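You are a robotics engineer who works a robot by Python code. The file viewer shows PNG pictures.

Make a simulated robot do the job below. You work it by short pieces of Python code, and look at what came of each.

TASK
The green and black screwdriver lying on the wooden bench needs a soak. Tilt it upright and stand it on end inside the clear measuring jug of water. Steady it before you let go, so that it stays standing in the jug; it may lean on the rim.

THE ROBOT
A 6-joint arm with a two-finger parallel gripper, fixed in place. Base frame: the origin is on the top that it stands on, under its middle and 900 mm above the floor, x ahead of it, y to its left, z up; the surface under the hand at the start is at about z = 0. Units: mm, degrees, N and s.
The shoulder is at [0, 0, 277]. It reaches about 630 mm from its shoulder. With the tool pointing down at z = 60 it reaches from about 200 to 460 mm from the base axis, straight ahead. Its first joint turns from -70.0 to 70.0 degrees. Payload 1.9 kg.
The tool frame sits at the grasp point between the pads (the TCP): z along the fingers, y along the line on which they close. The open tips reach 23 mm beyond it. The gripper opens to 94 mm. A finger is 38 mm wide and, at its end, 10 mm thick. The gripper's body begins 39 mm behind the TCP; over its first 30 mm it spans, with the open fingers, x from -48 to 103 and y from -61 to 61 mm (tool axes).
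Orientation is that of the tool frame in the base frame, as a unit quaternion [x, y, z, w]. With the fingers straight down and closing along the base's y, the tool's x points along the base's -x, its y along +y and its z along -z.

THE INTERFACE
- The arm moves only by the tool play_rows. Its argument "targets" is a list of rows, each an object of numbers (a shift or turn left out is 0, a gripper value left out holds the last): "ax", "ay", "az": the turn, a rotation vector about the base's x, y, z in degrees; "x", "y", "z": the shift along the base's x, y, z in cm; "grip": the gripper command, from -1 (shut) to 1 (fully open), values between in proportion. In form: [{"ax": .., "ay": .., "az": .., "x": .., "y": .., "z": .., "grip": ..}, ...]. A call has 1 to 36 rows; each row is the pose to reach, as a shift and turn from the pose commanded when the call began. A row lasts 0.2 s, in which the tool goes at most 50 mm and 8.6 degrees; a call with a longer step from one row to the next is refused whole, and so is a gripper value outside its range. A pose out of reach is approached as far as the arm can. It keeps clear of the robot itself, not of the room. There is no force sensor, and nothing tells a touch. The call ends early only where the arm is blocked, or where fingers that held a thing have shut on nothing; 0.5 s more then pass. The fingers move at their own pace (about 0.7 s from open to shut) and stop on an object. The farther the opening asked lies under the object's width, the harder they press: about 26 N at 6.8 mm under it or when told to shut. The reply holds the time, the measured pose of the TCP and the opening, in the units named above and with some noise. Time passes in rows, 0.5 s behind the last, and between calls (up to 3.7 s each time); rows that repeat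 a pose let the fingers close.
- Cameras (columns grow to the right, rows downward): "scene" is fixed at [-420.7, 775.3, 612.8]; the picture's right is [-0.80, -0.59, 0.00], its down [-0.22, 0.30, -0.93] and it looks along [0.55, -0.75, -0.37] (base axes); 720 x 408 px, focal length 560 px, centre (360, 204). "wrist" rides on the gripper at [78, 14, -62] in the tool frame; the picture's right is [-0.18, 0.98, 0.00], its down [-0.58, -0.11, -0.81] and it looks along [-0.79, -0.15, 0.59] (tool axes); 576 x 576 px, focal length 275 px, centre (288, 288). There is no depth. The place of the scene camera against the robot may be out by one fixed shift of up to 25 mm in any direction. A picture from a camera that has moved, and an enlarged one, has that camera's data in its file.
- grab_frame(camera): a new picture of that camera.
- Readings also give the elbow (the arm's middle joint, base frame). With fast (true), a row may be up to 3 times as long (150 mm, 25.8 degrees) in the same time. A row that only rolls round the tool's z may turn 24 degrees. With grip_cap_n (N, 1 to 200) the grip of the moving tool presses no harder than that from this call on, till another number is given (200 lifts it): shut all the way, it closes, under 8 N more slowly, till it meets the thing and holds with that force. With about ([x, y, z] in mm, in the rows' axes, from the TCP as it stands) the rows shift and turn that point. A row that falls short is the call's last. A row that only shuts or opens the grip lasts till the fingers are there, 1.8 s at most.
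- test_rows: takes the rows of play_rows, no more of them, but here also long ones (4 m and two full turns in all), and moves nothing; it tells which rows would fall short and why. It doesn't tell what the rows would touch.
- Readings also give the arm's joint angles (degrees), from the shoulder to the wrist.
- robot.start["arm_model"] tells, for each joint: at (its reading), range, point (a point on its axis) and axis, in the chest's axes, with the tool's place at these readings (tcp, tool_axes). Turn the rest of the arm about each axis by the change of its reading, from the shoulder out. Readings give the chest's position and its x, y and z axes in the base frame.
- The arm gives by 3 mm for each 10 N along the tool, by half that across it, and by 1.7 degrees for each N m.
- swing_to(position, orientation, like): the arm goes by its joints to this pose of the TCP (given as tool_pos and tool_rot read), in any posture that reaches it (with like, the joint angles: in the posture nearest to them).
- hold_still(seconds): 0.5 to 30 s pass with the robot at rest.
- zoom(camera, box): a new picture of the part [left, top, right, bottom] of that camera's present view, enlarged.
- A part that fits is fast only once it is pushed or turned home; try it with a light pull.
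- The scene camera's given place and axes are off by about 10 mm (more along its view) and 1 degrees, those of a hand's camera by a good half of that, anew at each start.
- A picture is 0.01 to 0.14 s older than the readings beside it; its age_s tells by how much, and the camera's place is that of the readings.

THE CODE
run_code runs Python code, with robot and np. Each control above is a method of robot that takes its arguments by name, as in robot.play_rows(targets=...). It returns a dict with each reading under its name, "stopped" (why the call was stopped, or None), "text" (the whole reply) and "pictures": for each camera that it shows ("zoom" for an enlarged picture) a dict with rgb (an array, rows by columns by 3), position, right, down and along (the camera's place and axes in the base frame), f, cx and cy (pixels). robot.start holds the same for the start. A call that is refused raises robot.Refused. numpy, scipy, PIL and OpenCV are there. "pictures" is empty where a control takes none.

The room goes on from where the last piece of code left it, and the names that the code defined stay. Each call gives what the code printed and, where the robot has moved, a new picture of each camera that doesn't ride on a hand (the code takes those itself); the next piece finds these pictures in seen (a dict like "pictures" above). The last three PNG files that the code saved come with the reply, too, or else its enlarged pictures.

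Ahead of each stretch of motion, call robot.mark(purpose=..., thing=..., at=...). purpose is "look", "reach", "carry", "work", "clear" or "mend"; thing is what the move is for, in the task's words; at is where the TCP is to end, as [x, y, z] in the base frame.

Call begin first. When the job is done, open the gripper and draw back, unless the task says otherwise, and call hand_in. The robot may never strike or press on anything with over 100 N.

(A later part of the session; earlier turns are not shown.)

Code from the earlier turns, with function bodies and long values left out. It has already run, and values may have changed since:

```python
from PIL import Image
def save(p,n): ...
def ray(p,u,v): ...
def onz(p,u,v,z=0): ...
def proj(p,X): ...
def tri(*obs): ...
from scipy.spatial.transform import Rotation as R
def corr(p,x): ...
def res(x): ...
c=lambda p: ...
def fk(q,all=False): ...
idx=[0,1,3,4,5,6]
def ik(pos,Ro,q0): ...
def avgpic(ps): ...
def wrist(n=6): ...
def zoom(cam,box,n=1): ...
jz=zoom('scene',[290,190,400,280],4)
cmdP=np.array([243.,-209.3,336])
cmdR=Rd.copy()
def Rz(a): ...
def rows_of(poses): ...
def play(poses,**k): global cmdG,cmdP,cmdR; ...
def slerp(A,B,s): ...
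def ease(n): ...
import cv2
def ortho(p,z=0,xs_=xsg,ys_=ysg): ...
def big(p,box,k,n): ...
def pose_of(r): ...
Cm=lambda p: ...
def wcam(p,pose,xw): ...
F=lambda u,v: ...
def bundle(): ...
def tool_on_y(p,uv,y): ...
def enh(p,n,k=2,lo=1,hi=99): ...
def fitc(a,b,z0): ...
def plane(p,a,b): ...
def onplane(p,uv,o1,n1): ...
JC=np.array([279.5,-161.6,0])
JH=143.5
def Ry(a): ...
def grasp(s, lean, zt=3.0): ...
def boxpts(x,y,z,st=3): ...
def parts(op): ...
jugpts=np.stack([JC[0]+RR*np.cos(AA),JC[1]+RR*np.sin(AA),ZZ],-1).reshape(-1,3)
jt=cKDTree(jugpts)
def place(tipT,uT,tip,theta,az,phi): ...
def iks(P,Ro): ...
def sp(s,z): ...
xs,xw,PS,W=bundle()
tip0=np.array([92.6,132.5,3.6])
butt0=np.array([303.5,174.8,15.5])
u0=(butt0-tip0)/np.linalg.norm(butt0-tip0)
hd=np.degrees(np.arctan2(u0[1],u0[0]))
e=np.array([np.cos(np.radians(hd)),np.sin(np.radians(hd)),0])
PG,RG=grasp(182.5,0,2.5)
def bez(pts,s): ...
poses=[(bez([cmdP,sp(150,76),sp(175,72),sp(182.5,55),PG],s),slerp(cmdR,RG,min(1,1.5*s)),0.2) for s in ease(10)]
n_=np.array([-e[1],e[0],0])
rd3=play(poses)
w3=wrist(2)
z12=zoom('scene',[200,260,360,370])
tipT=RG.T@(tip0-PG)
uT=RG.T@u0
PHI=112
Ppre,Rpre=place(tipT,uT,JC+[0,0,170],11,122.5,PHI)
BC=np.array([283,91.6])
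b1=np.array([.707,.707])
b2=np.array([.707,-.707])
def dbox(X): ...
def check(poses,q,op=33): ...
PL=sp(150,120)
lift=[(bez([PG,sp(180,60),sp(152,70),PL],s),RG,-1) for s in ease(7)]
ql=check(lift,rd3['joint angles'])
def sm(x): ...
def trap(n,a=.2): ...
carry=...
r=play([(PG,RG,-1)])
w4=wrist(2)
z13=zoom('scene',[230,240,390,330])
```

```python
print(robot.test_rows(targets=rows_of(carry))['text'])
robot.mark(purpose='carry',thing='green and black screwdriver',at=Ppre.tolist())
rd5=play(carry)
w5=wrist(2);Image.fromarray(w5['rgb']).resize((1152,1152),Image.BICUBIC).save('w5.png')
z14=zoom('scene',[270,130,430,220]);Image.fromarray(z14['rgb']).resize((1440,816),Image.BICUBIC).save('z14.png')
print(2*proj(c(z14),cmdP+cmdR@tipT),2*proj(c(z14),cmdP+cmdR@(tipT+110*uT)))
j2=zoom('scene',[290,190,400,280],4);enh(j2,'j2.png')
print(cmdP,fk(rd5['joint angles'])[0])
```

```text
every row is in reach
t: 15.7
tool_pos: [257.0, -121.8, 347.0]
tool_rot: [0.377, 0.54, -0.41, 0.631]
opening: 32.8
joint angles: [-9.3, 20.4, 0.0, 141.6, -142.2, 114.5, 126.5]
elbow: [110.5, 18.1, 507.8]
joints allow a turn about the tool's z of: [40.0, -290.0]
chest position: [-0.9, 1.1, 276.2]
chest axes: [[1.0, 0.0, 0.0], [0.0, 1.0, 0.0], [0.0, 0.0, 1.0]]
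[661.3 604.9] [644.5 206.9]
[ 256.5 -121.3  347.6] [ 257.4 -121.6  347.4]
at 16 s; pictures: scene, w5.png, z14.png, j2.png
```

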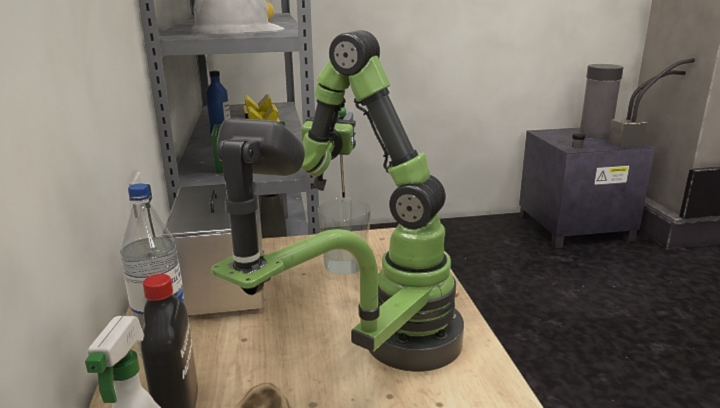

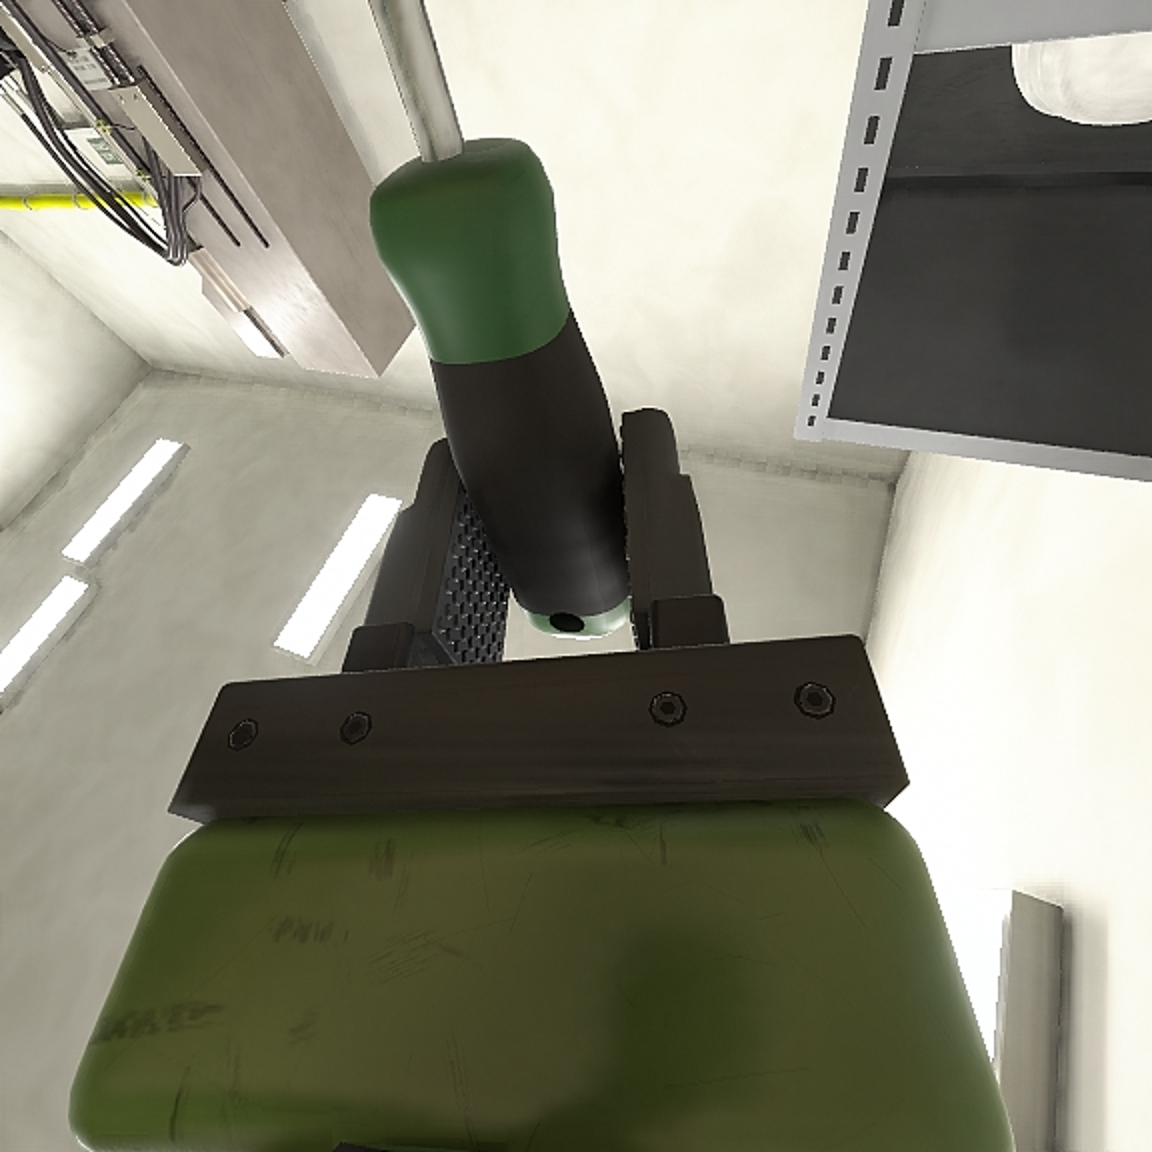

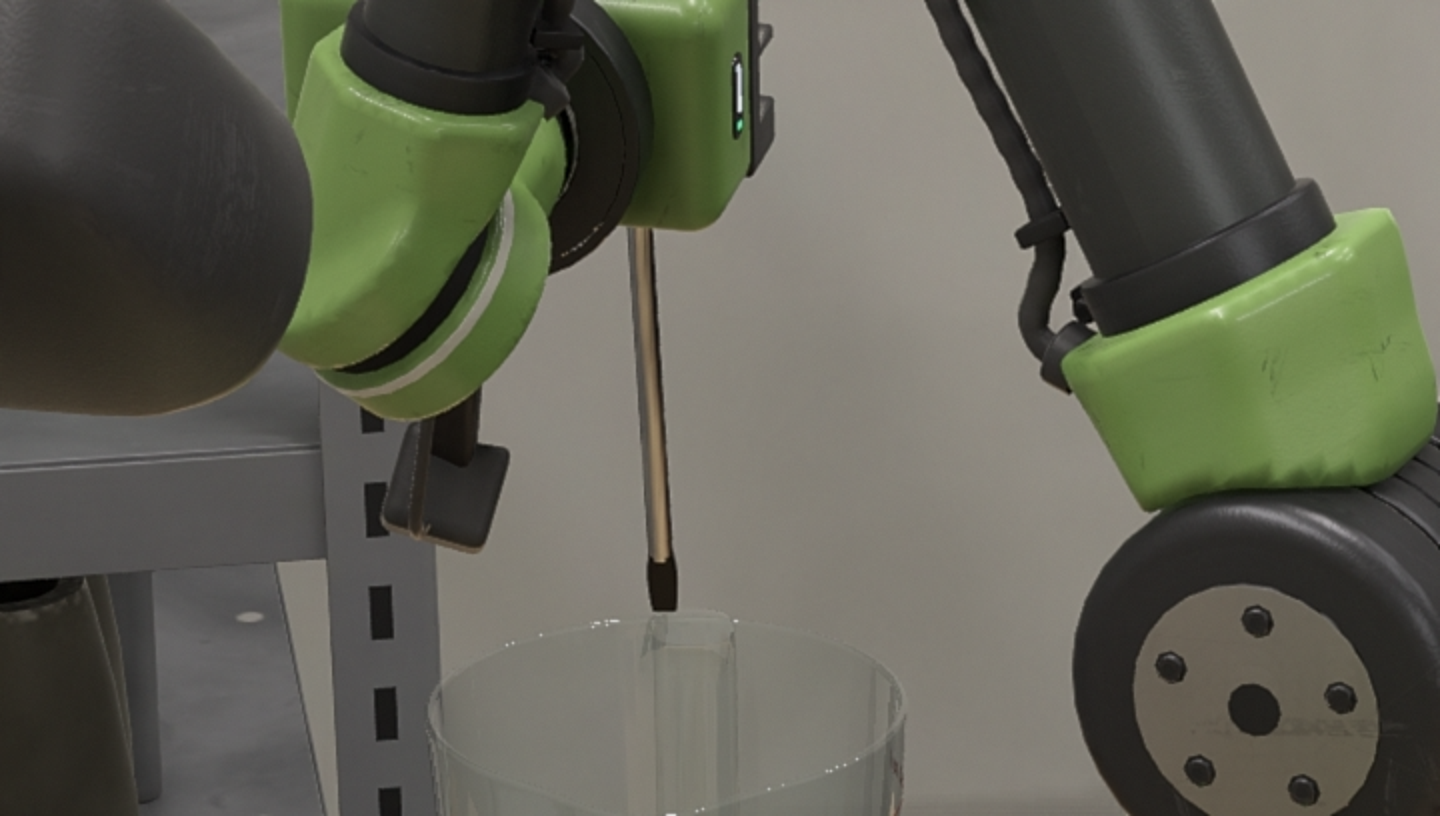

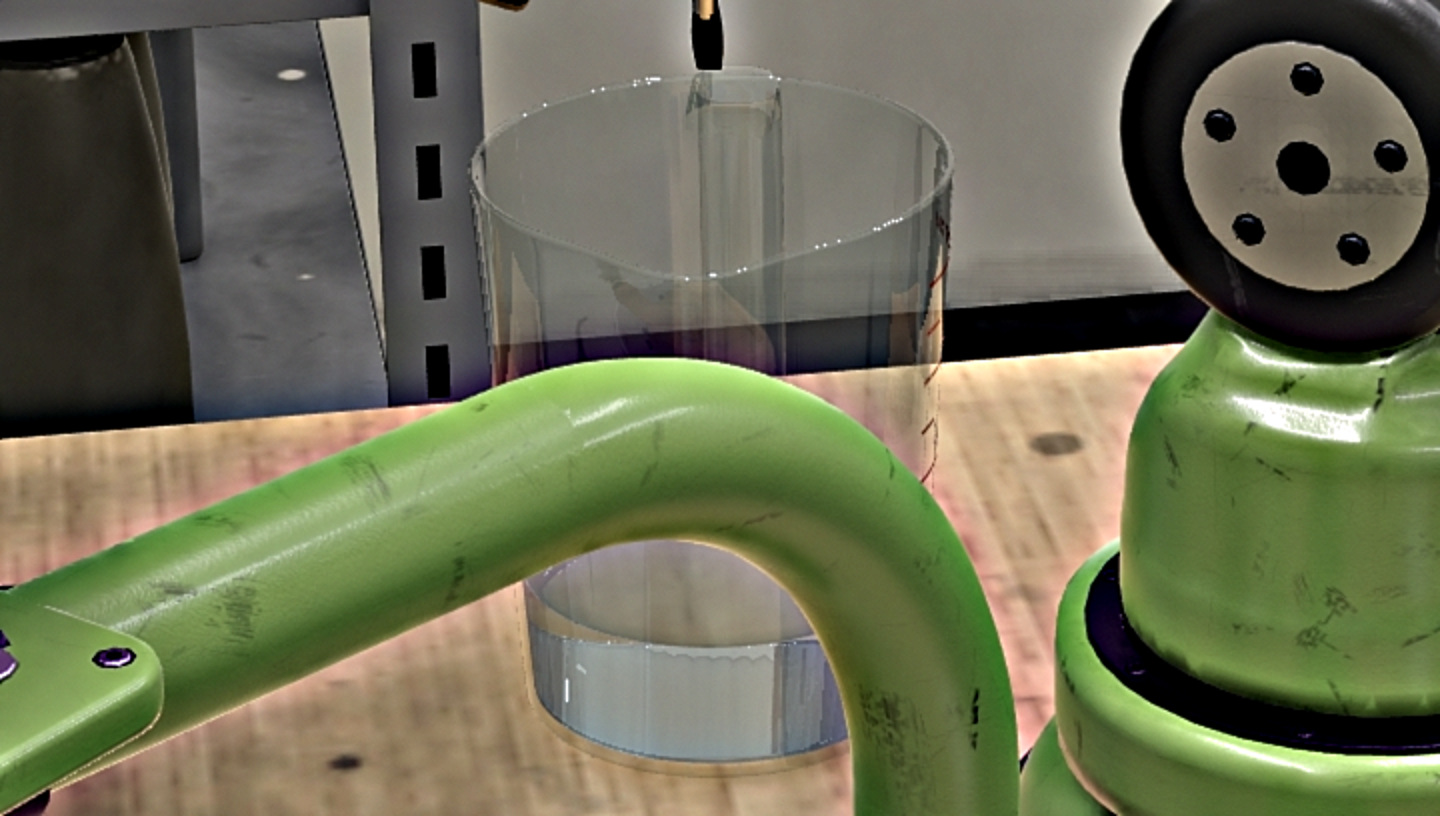

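```python
ins=[(*place(tipT,uT,JC+[0,0,170-160*s],11+4.5*sm((s-.4)/.6),122.5,PHI),-1) for s in ease(13)]
check(ins,rd5['joint angles'])
print(robot.test_rows(targets=rows_of(ins))['text'])
robot.mark(purpose='carry',thing='green and black screwdriver',at=ins[-1][0].tolist())
rd6=play(ins)
w6=wrist(2);Image.fromarray(w6['rgb']).resize((1152,1152),Image.BICUBIC).save('w6.png')
j3=zoom('scene',[290,190,400,280],4);enh(j3,'j3.png')
print(cmdP,fk(rd6['joint angles'])[0],2*proj(c(j3),cmdP+cmdR@tipT))
def overlay(w,n):
    im=cv2.resize(w['rgb'],None,fx=2,fy=2,interpolation=cv2.INTER_CUBIC);q=wcam(w,(cmdP,cmdR),xw)
    for uv in 2*proj(q,jugpts[-240::3]): cv2.circle(im,tuple(int(a) for a in uv),2,(255,0,0),-1)
    Image.fromarray(im).save(n)
overlay(w6,'o6.png')
```

```text
[ 256. -121.  345.] tip [ 280. -162.  167.] q [  -9.   21.  142. -142.  115.  127.] e0.0 box 104 180 135 jug 80 63 base 177 287 step 3 0.0
[ 256. -121.  337.] tip [ 280. -162.  160.] q [  -9.   23.  142. -142.  116.  129.] e0.0 box 101 180 129 jug 73 61 base 177 287 step 8 0.0
[ 256. -121.  326.] tip [ 280. -162.  148.] q [  -9.   26.  143. -143.  117.  132.] e0.0 box 98 180 120 jug 64 59 base 177 287 step 11 0.0
[ 256. -121.  311.] tip [ 280. -162.  134.] q [  -9.   30.  143. -143.  119.  136.] e0.0 box 96 179 110 jug 54 56 base 177 287 step 14 0.0
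[ 256. -121.  295.] tip [ 280. -162.  117.] q [  -9.   35.  143. -143.  120.  139.] e0.0 box 95 178 99 jug 45 54 base 177 287 step 17 0.0
[ 256. -121.  277.] tip [ 280. -162.   99.] q [  -9.   40.  143. -144.  122.  143.] e0.0 box 96 177 89 jug 36 51 base 177 287 step 18 0.1
[ 255. -119.  258.] tip [ 280. -162.   81.] q [ -10.   46.  142. -144.  124.  147.] e0.0 box 87 176 79 jug 29 47 base 175 284 step 19 0.7
[ 253. -116.  239.] tip [ 280. -162.   63.] q [ -11.   53.  141. -144.  127.  151.] e0.0 box 82 175 73 jug 33 43 base 172 281 step 19 1.1
[ 251. -113.  221.] tip [ 280. -162.   46.] q [ -12.   59.  139. -143.  129.  154.] e0.0 box 80 173 69 jug 40 38 base 170 277 step 18 1.2
[ 250. -111.  206.] tip [ 280. -162.   32.] q [ -12.   63.  137. -142.  131.  156.] e0.0 box 79 172 64 jug 35 34 base 168 275 step 16 0.9
[ 249. -110.  194.] tip [ 280. -162.   20.] q [ -13.   67.  135. -142.  132.  157.] e0.0 box 78 171 60 jug 27 30 base 167 273 step 12 0.4
[ 249. -110.  186.] tip [ 280. -162.   13.] q [ -13.   69.  134. -142.  132.  158.] e0.0 box 78 171 57 jug 21 28 base 167 273 step 8 0.1
[ 249. -110.  183.] tip [ 280. -162.   10.] q [ -13.   69.  133. -142.  132.  158.] e0.0 box 78 170 56 jug 18 28 base 166 273 step 3 0.0
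every row is in reach
t: 18.6
tool_pos: [250.0, -110.1, 184.7]
tool_rot: [0.369, 0.511, -0.421, 0.653]
opening: 32.8
joint angles: [-12.6, 69.1, 0.0, 133.3, -141.7, 131.7, 157.8]
elbow: [241.4, 53.3, 347.1]
joints allow a turn about the tool's z of: [10.0, -330.0]
chest position: [-0.9, 1.1, 276.2]
chest axes: [[1.0, 0.0, 0.0], [0.0, 1.0, 0.0], [0.0, 0.0, 1.0]]
[ 249.1 -109.7  183.4] [ 249.8 -109.7  184.3] [719.2 645.8]
at 19 s; pictures: scene, w6.png, j3.png, o6.png
```

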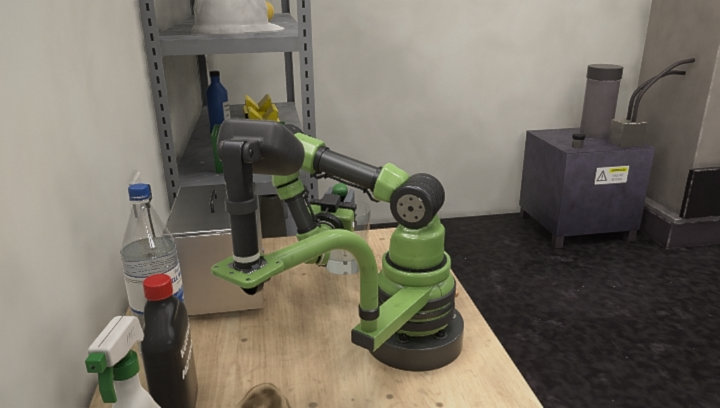

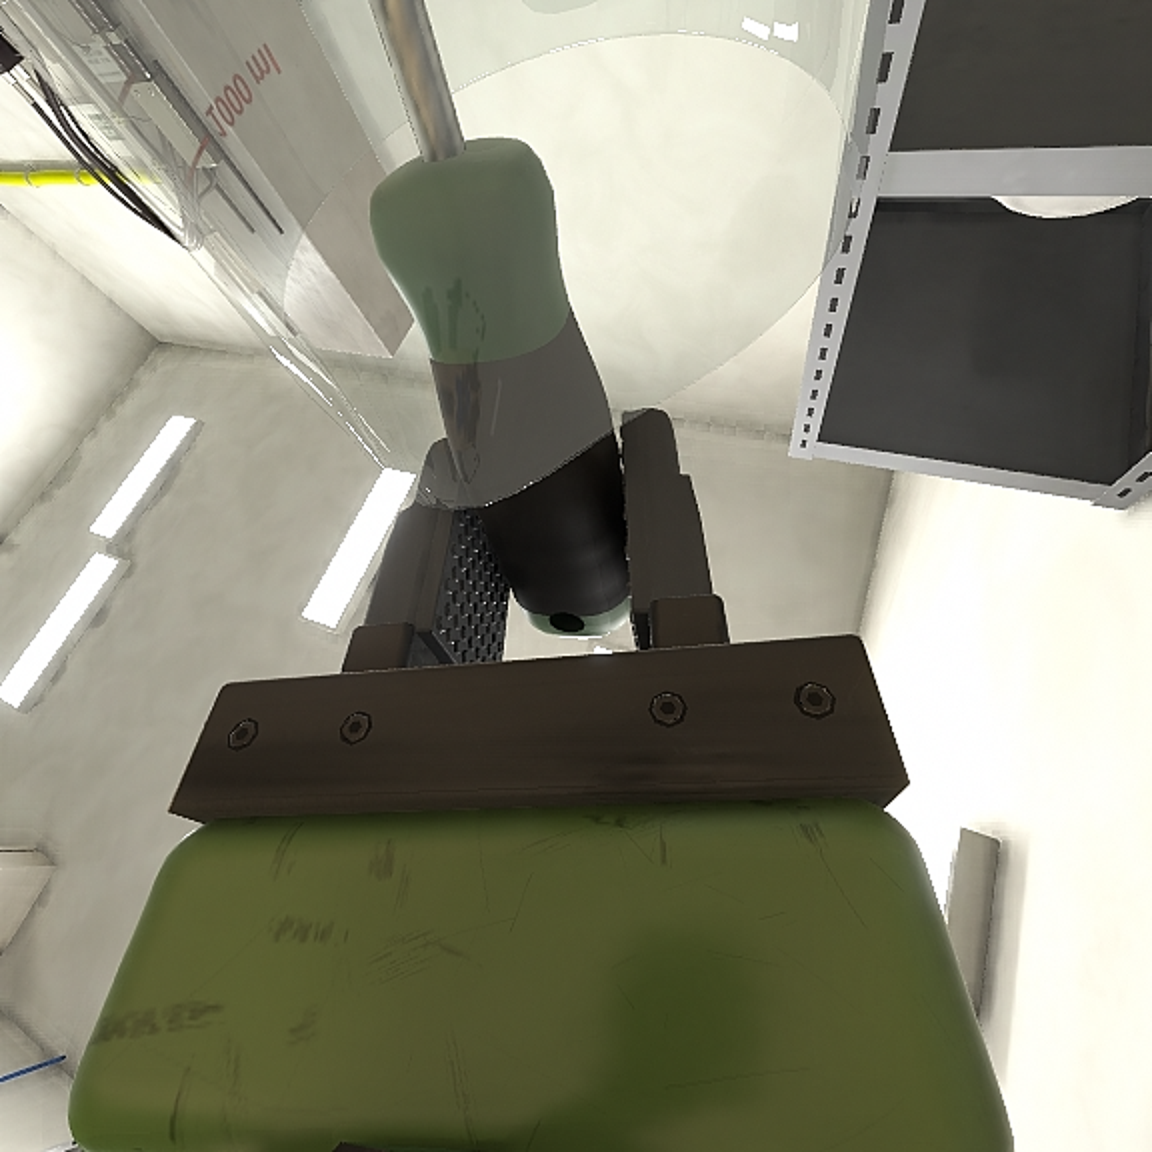

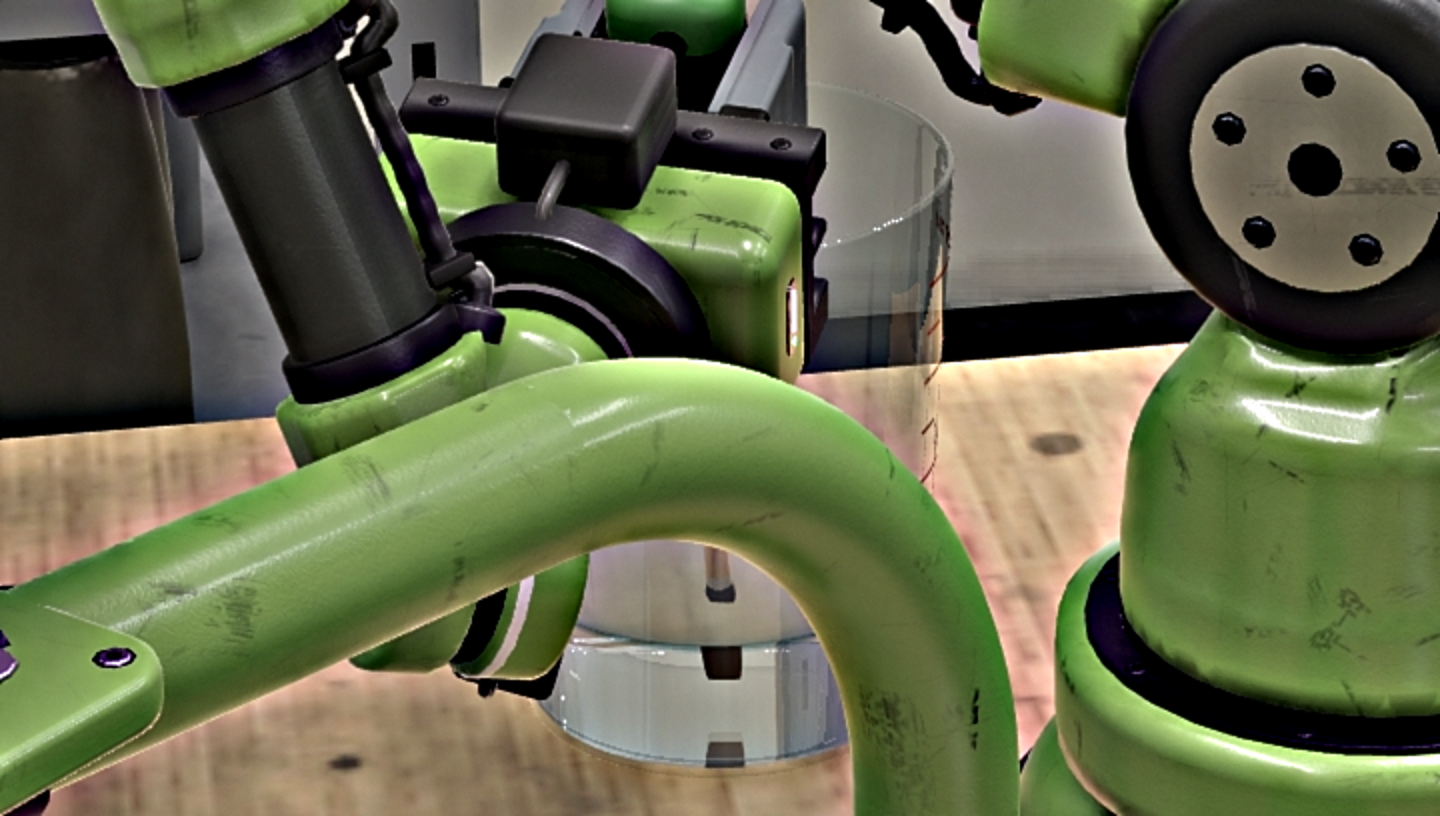

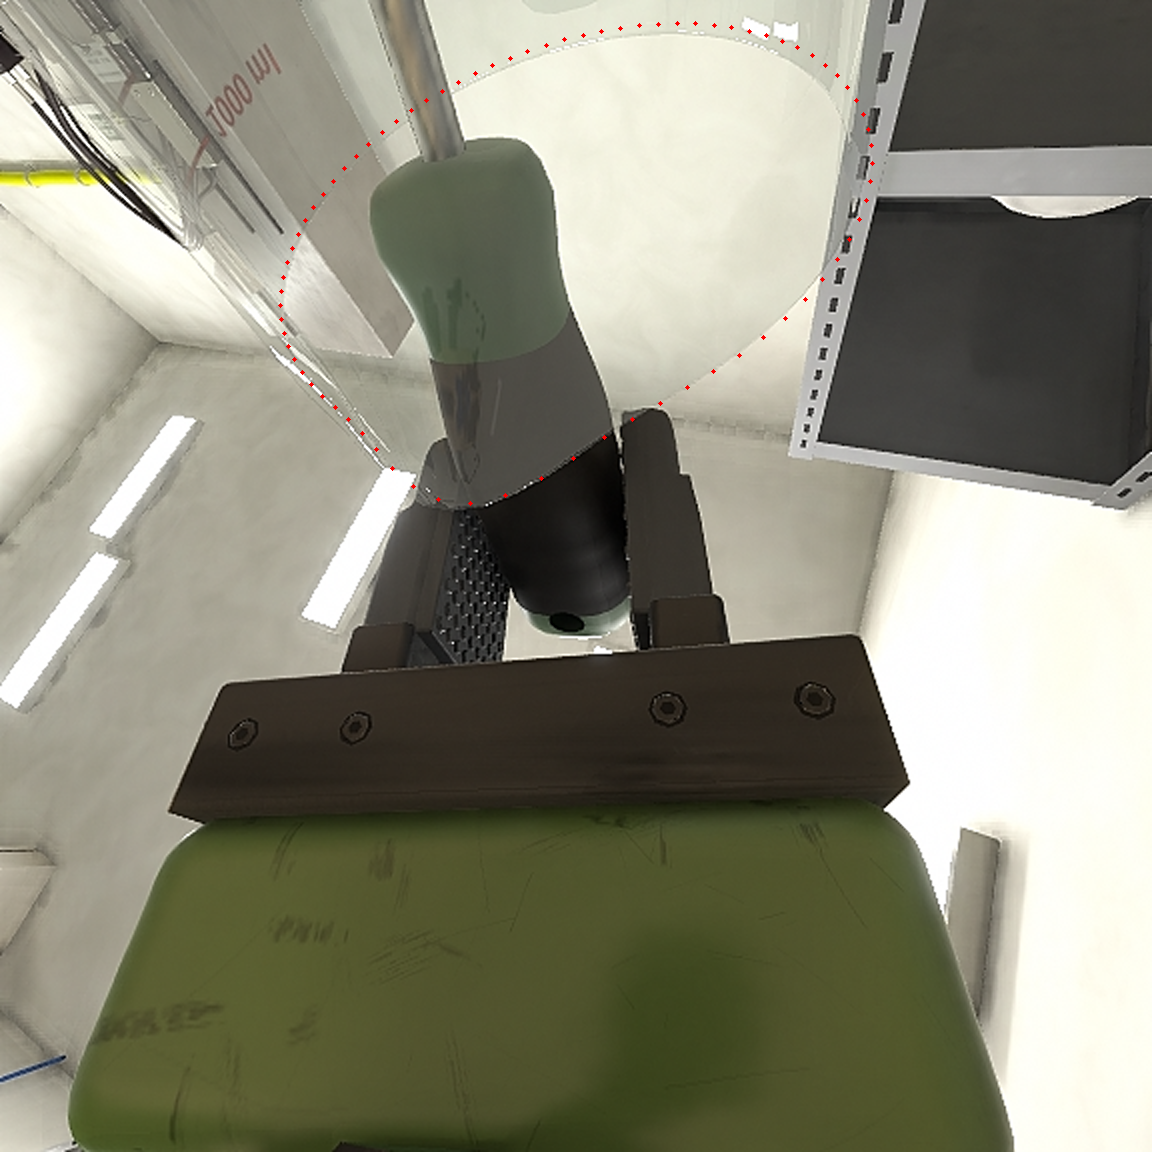

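```python
ss=np.arange(112,200,1.);rad=np.interp(ss,[112,118,135,146,157,174,200],[11,13.2,12.3,14.4,15.9,16.5,16.5])
t=np.radians(np.arange(0,360,4));k=(np.abs(np.cos(t))**2.6+np.abs(np.sin(t))**2.6)**(-1/2.6)
v1=np.array([0,1.,0]);v2=np.cross(uT,v1)
HT=(tipT+ss[:,None,None]*uT+rad[:,None,None]*((k*np.cos(t))[:,None]*v1+(k*np.sin(t))[:,None]*v2)).reshape(-1,3)
def gaps(P,Ro):
    X=P+HT@Ro.T-JC;X=X[X[:,2]<JH];a=np.degrees(np.arctan2(X[:,1],X[:,0]))-122.5;r=np.hypot(X[:,0],X[:,1])
    r0=47.3+10*X[:,2]/JH
    return round((r0-r).min(),1),round((r0+11.5*np.exp(-(a/17)**2)*np.clip((X[:,2]-110)/33.5,0,1)-r).min(),1)
for th in (15.5,16,17,18,19,20,21): print(th,gaps(*place(tipT,uT,JC+[0,0,3.5],th,122.5,PHI)))
poses=[(*place(tipT,uT,JC+[0,0,10-6.3*s],15.5+1.9*s,122.5,PHI),-1) for s in ease(4)]
robot.mark(purpose='carry',thing='green and black screwdriver',at=poses[-1][0].tolist())
rd7=play(poses)
w7=wrist(2);overlay(w7,'o7.png')
j4=zoom('scene',[290,190,400,280],4);enh(j4,'j4.png')
print(cmdP,fk(rd7['joint angles'])[0])
```

```text
15.5 (np.float64(2.8), np.float64(11.8))
16 (np.float64(1.2), np.float64(10.7))
17 (np.float64(-1.7), np.float64(8.4))
18 (np.float64(-4.6), np.float64(5.7))
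19 (np.float64(-7.5), np.float64(2.9))
20 (np.float64(-10.4), np.float64(-0.0))
21 (np.float64(-13.7), np.float64(-2.9))
t: 19.7
tool_pos: [244.0, -103.7, 174.4]
tool_rot: [0.363, 0.498, -0.424, 0.664]
opening: 32.8
joint angles: [-13.9, 72.9, 0.0, 131.7, -140.6, 133.9, 159.2]
elbow: [248.2, 61.8, 329.9]
joints allow a turn about the tool's z of: [10.0, -330.0]
chest position: [-0.9, 1.1, 276.2]
chest axes: [[1.0, 0.0, 0.0], [0.0, 1.0, 0.0], [0.0, 0.0, 1.0]]
[ 246.  -104.9  175. ] [ 245.  -105.1  175.2]
at 20 s; pictures: scene, o7.png, j4.png
```

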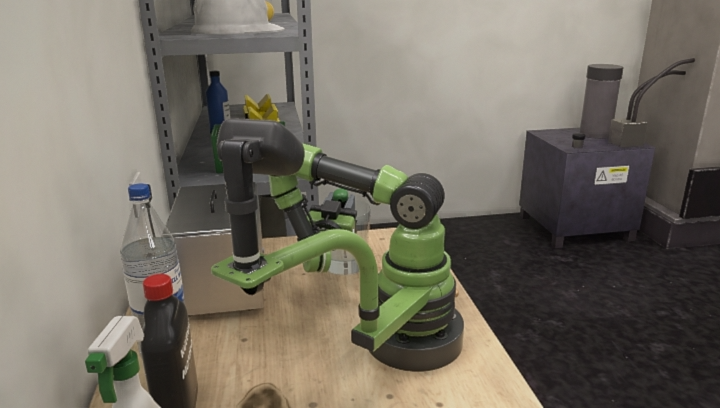

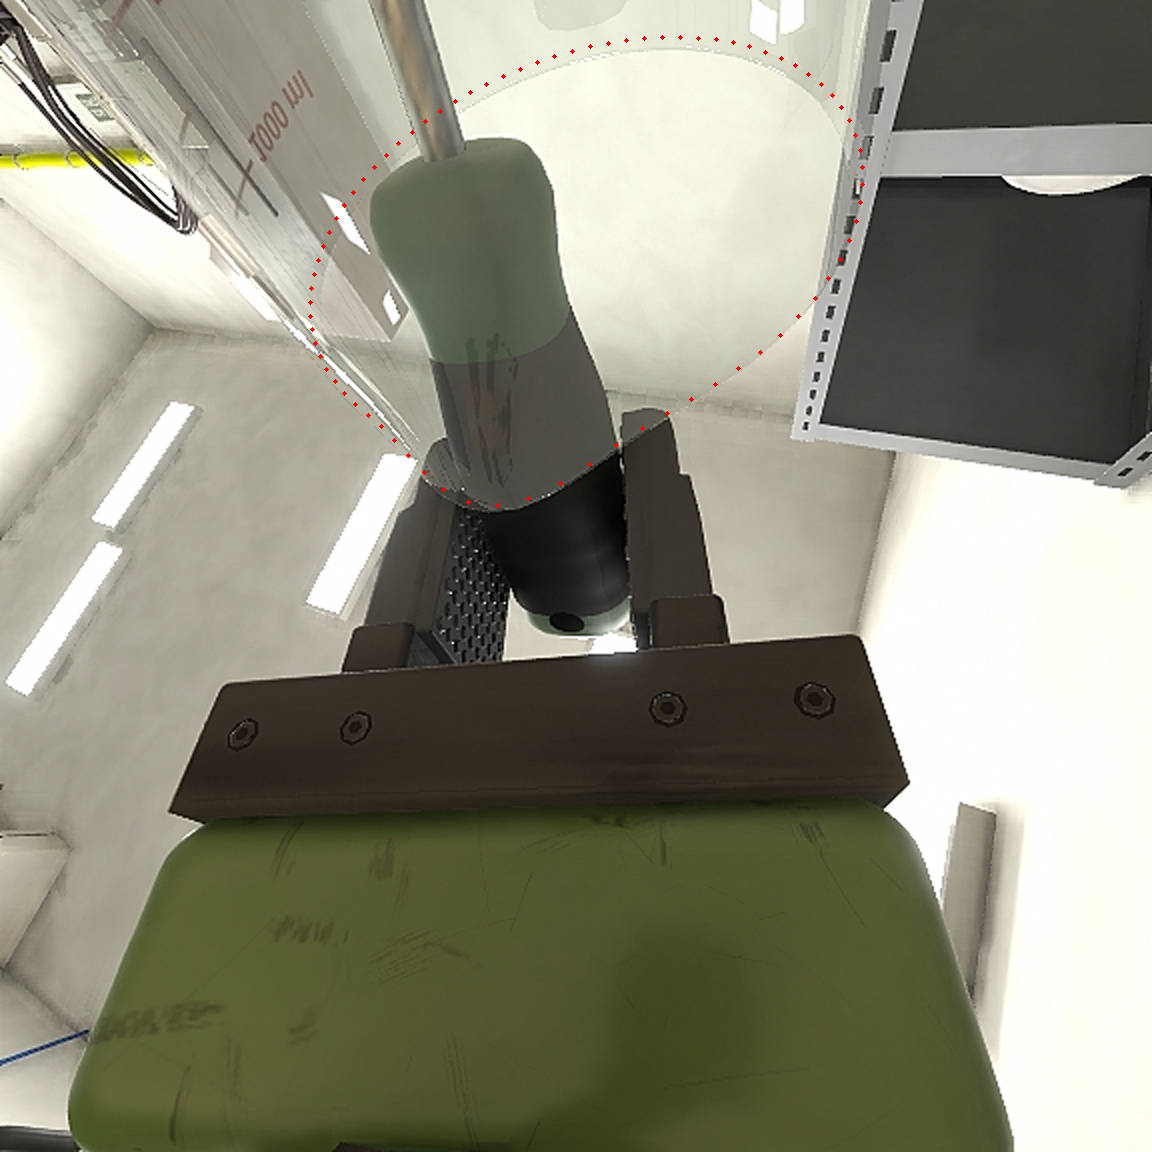

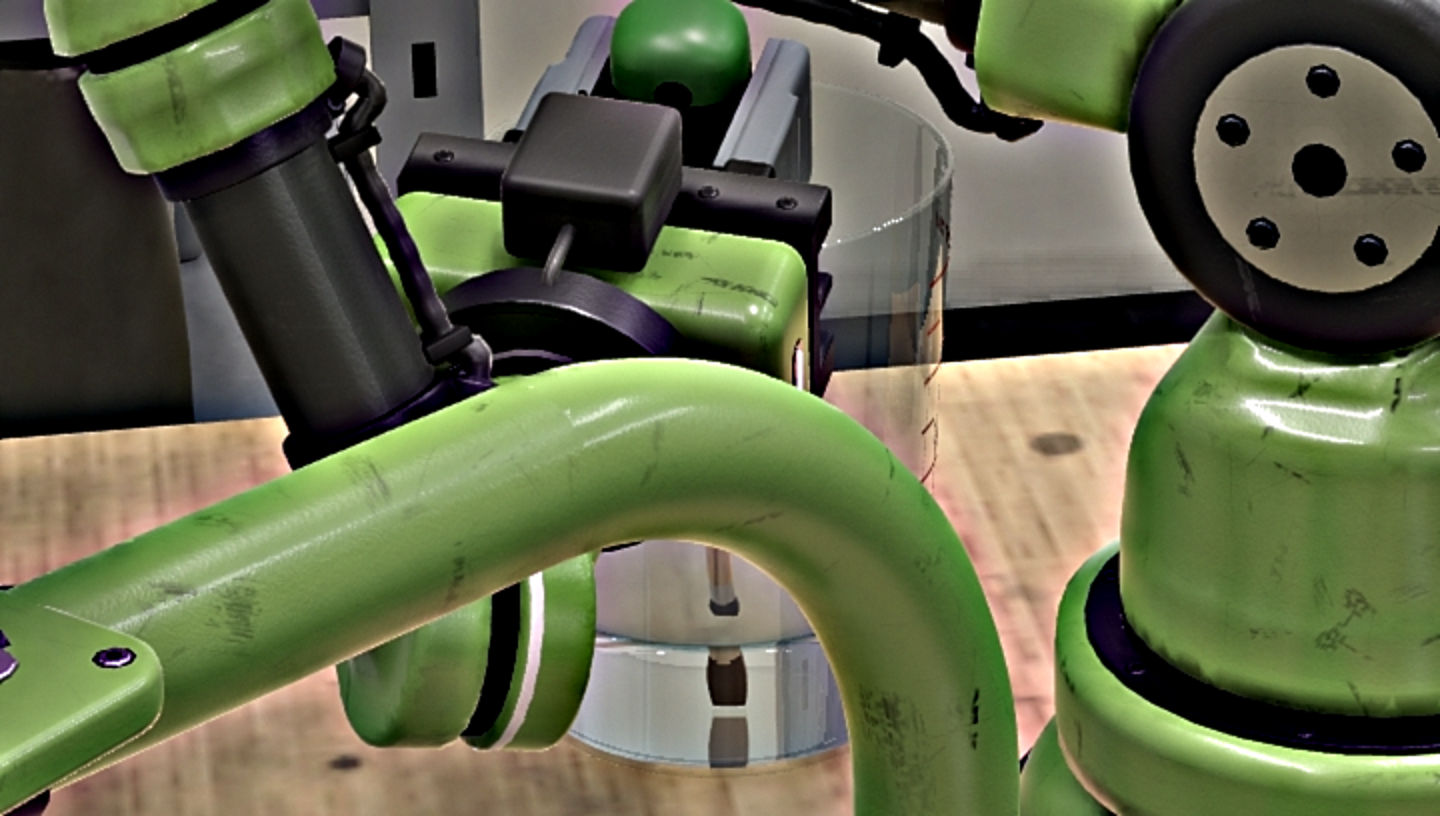

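```python
poses=[(*place(tipT,uT,JC+[0,0,3.7-1.2*s],17.4+2.4*s,122.5,PHI),-1) for s in ease(4)]
robot.mark(purpose='carry',thing='green and black screwdriver',at=poses[-1][0].tolist())
rd8=play(poses)
w8=wrist(2);overlay(w8,'o8.png')
j5=zoom('scene',[290,190,400,280],4);enh(j5,'j5.png')
print(cmdP,fk(rd8['joint angles'])[0])
d=np.abs(j5['rgb'].astype(int)-jz['rgb']).clip(0,31)*8
Image.fromarray(d.astype(np.uint8)).resize((1440,816)).save('d.png')
```

```text
t: 20.8
tool_pos: [242.7, -99.0, 173.0]
tool_rot: [0.356, 0.481, -0.433, 0.674]
opening: 32.8
joint angles: [-15.4, 75.1, 0.0, 129.8, -139.2, 136.7, 158.3]
elbow: [246.8, 70.0, 320.9]
joints allow a turn about the tool's z of: [10.0, -330.0]
chest position: [-0.9, 1.1, 276.2]
chest axes: [[1.0, 0.0, 0.0001], [0.0, 1.0, 0.0], [-0.0001, 0.0, 1.0]]
[242.2 -98.9 170.9] [241.8 -98.8 173.5]
at 21 s; pictures: scene, o8.png, j5.png, d.png
```

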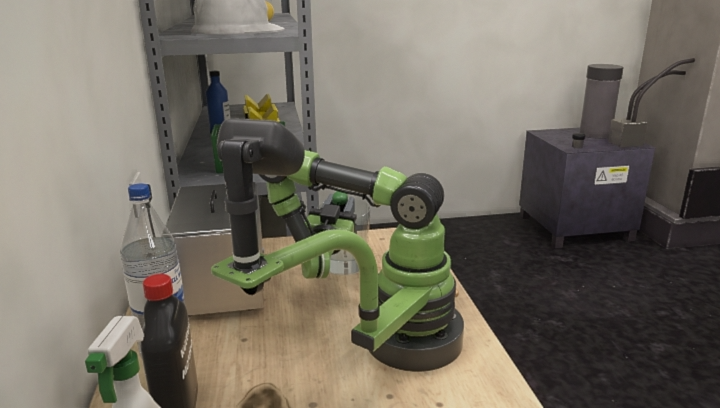

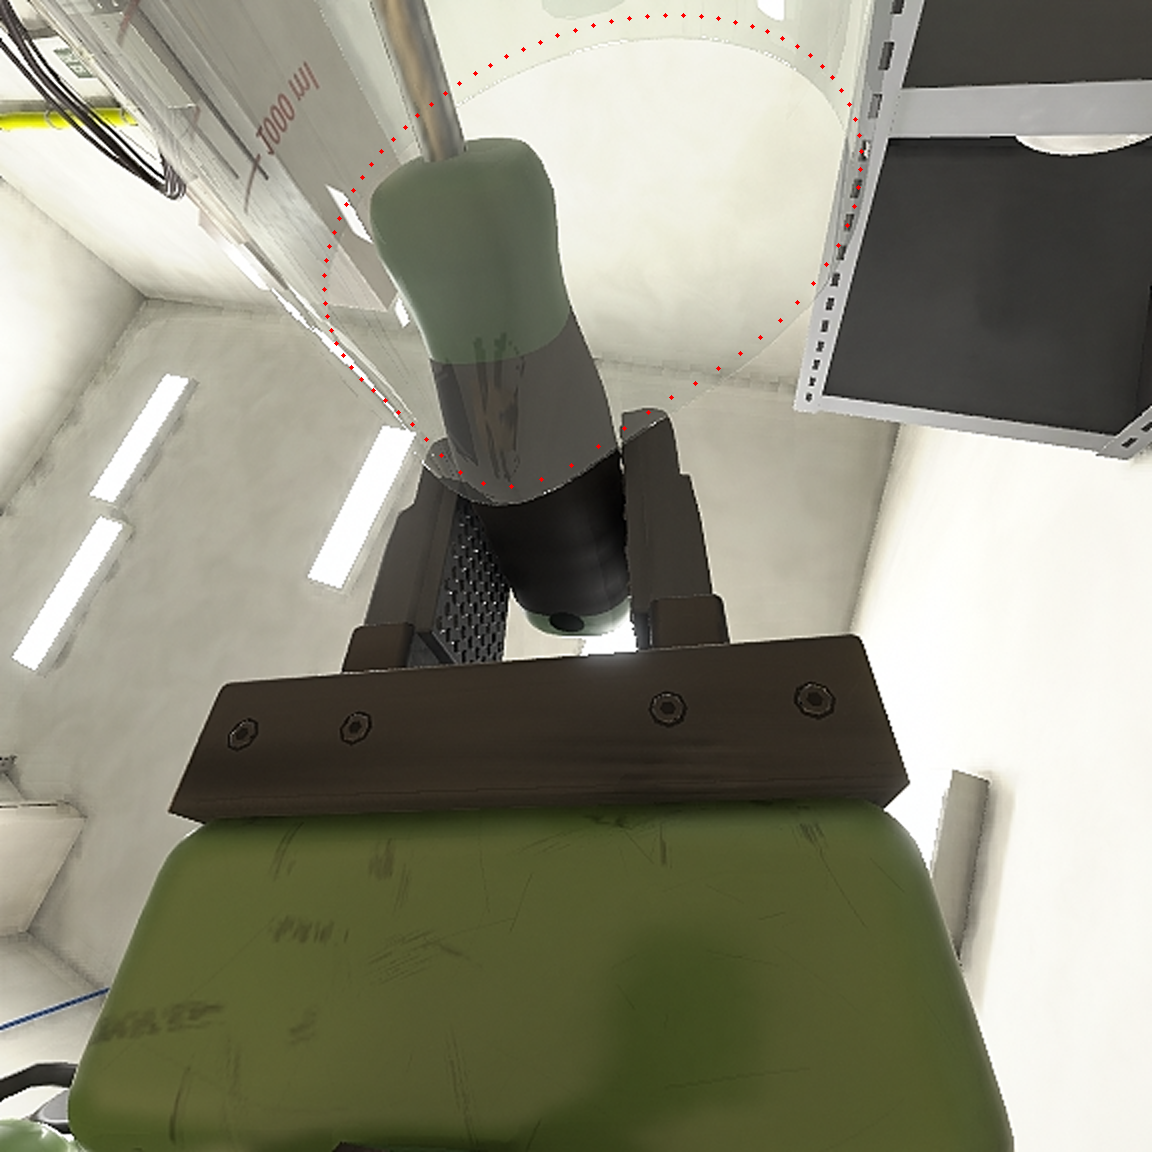

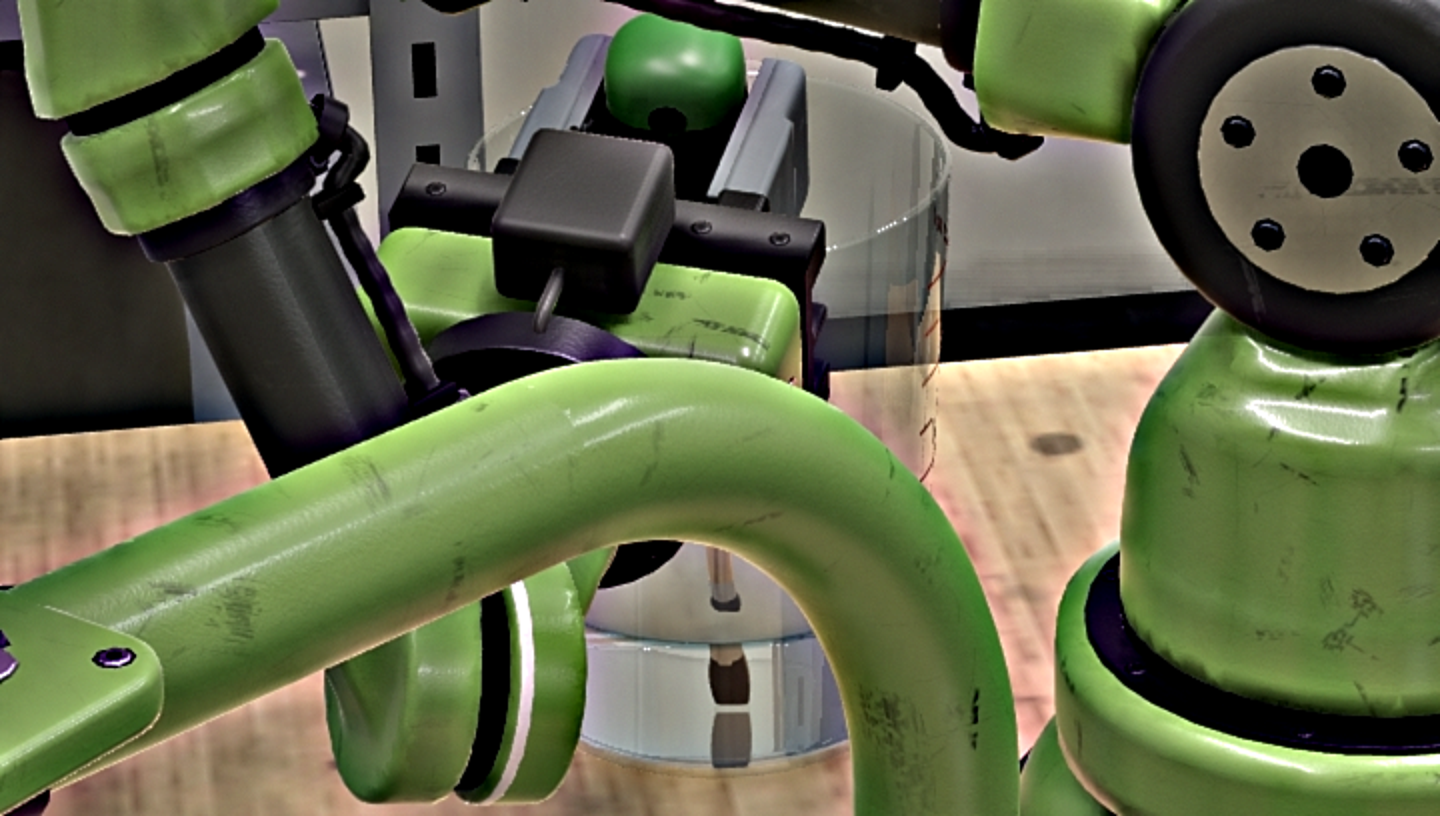

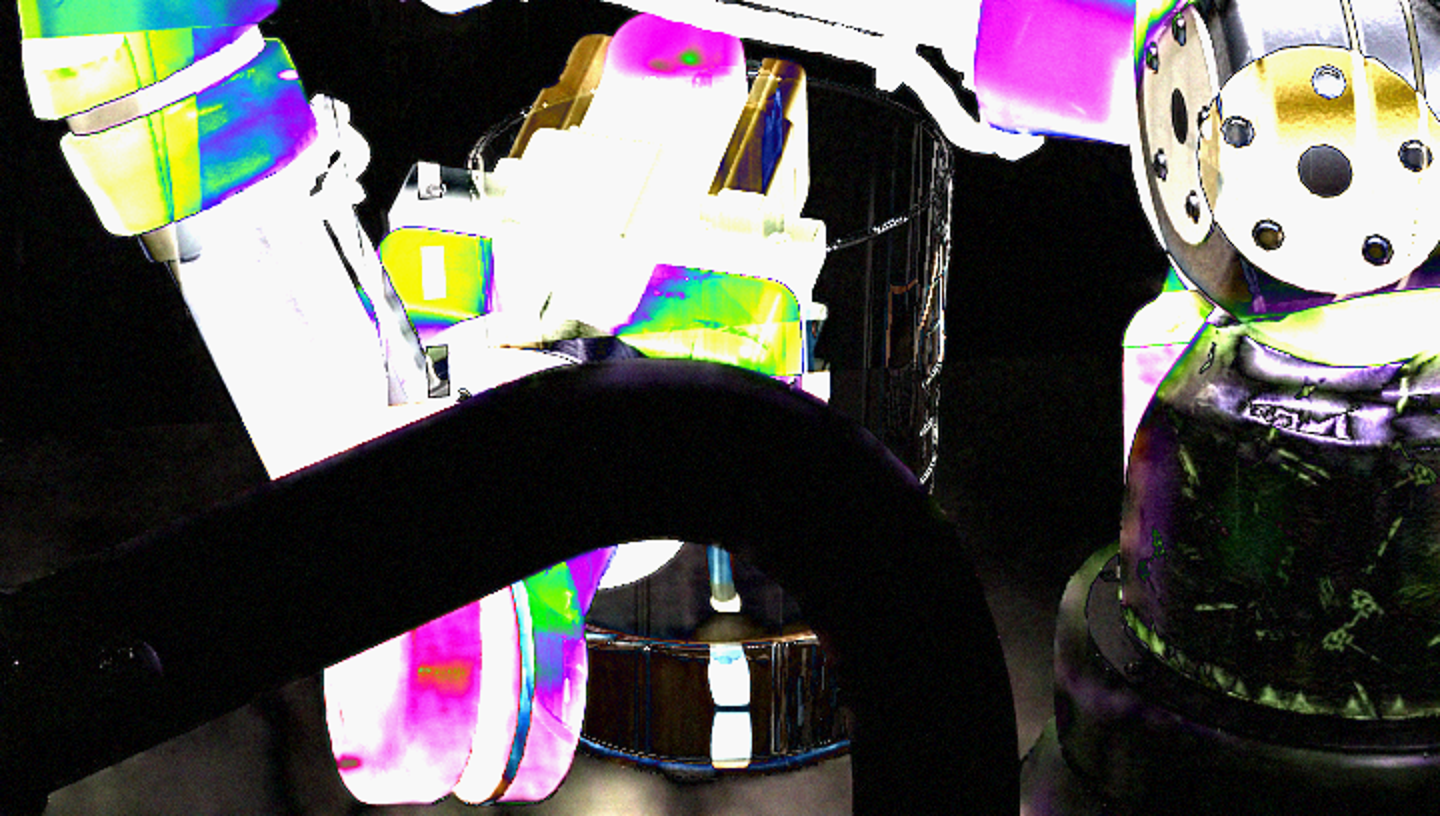

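```python
poses=[(*place(tipT,uT,JC+[0,0,2.5+1.5*s],19.8-1.0*s,122.5,PHI),-1) for s in ease(3)]
Pf,Rf,_=poses[-1]
poses+=[(Pf,Rf,g) for g in (-.5,-.38,-.28,-.2,-.05,.3)]
print([round(jt.query(Pf+parts(o)['fing']@Rf.T)[0].min(),1) for o in (33,45,62)])
robot.mark(purpose='clear',thing='green and black screwdriver',at=Pf.tolist())
rd9=play(poses)
w9=wrist(2);overlay(w9,'o9.png')
j6=zoom('scene',[290,190,400,280],4);enh(j6,'j6.png')
print(cmdP,fk(rd9['joint angles'])[0])
```

```text
[np.float64(11.2), np.float64(12.7), np.float64(14.8)]
t: 23.1
tool_pos: [243.4, -101.3, 171.7]
tool_rot: [0.358, 0.488, -0.429, 0.67]
opening: 61.1
joint angles: [-14.7, 74.6, 0.0, 130.3, -140.0, 135.8, 158.6]
elbow: [245.8, 64.2, 323.6]
joints allow a turn about the tool's z of: [10.0, -330.0]
chest position: [-0.9, 1.1, 276.2]
chest axes: [[1.0, 0.0, 0.0], [0.0, 1.0, 0.0], [0.0, 0.0, 1.0]]
[ 243.8 -101.4  173.6] [ 243.3 -101.6  172.8]
at 23 s; pictures: scene, o9.png, j6.png
```

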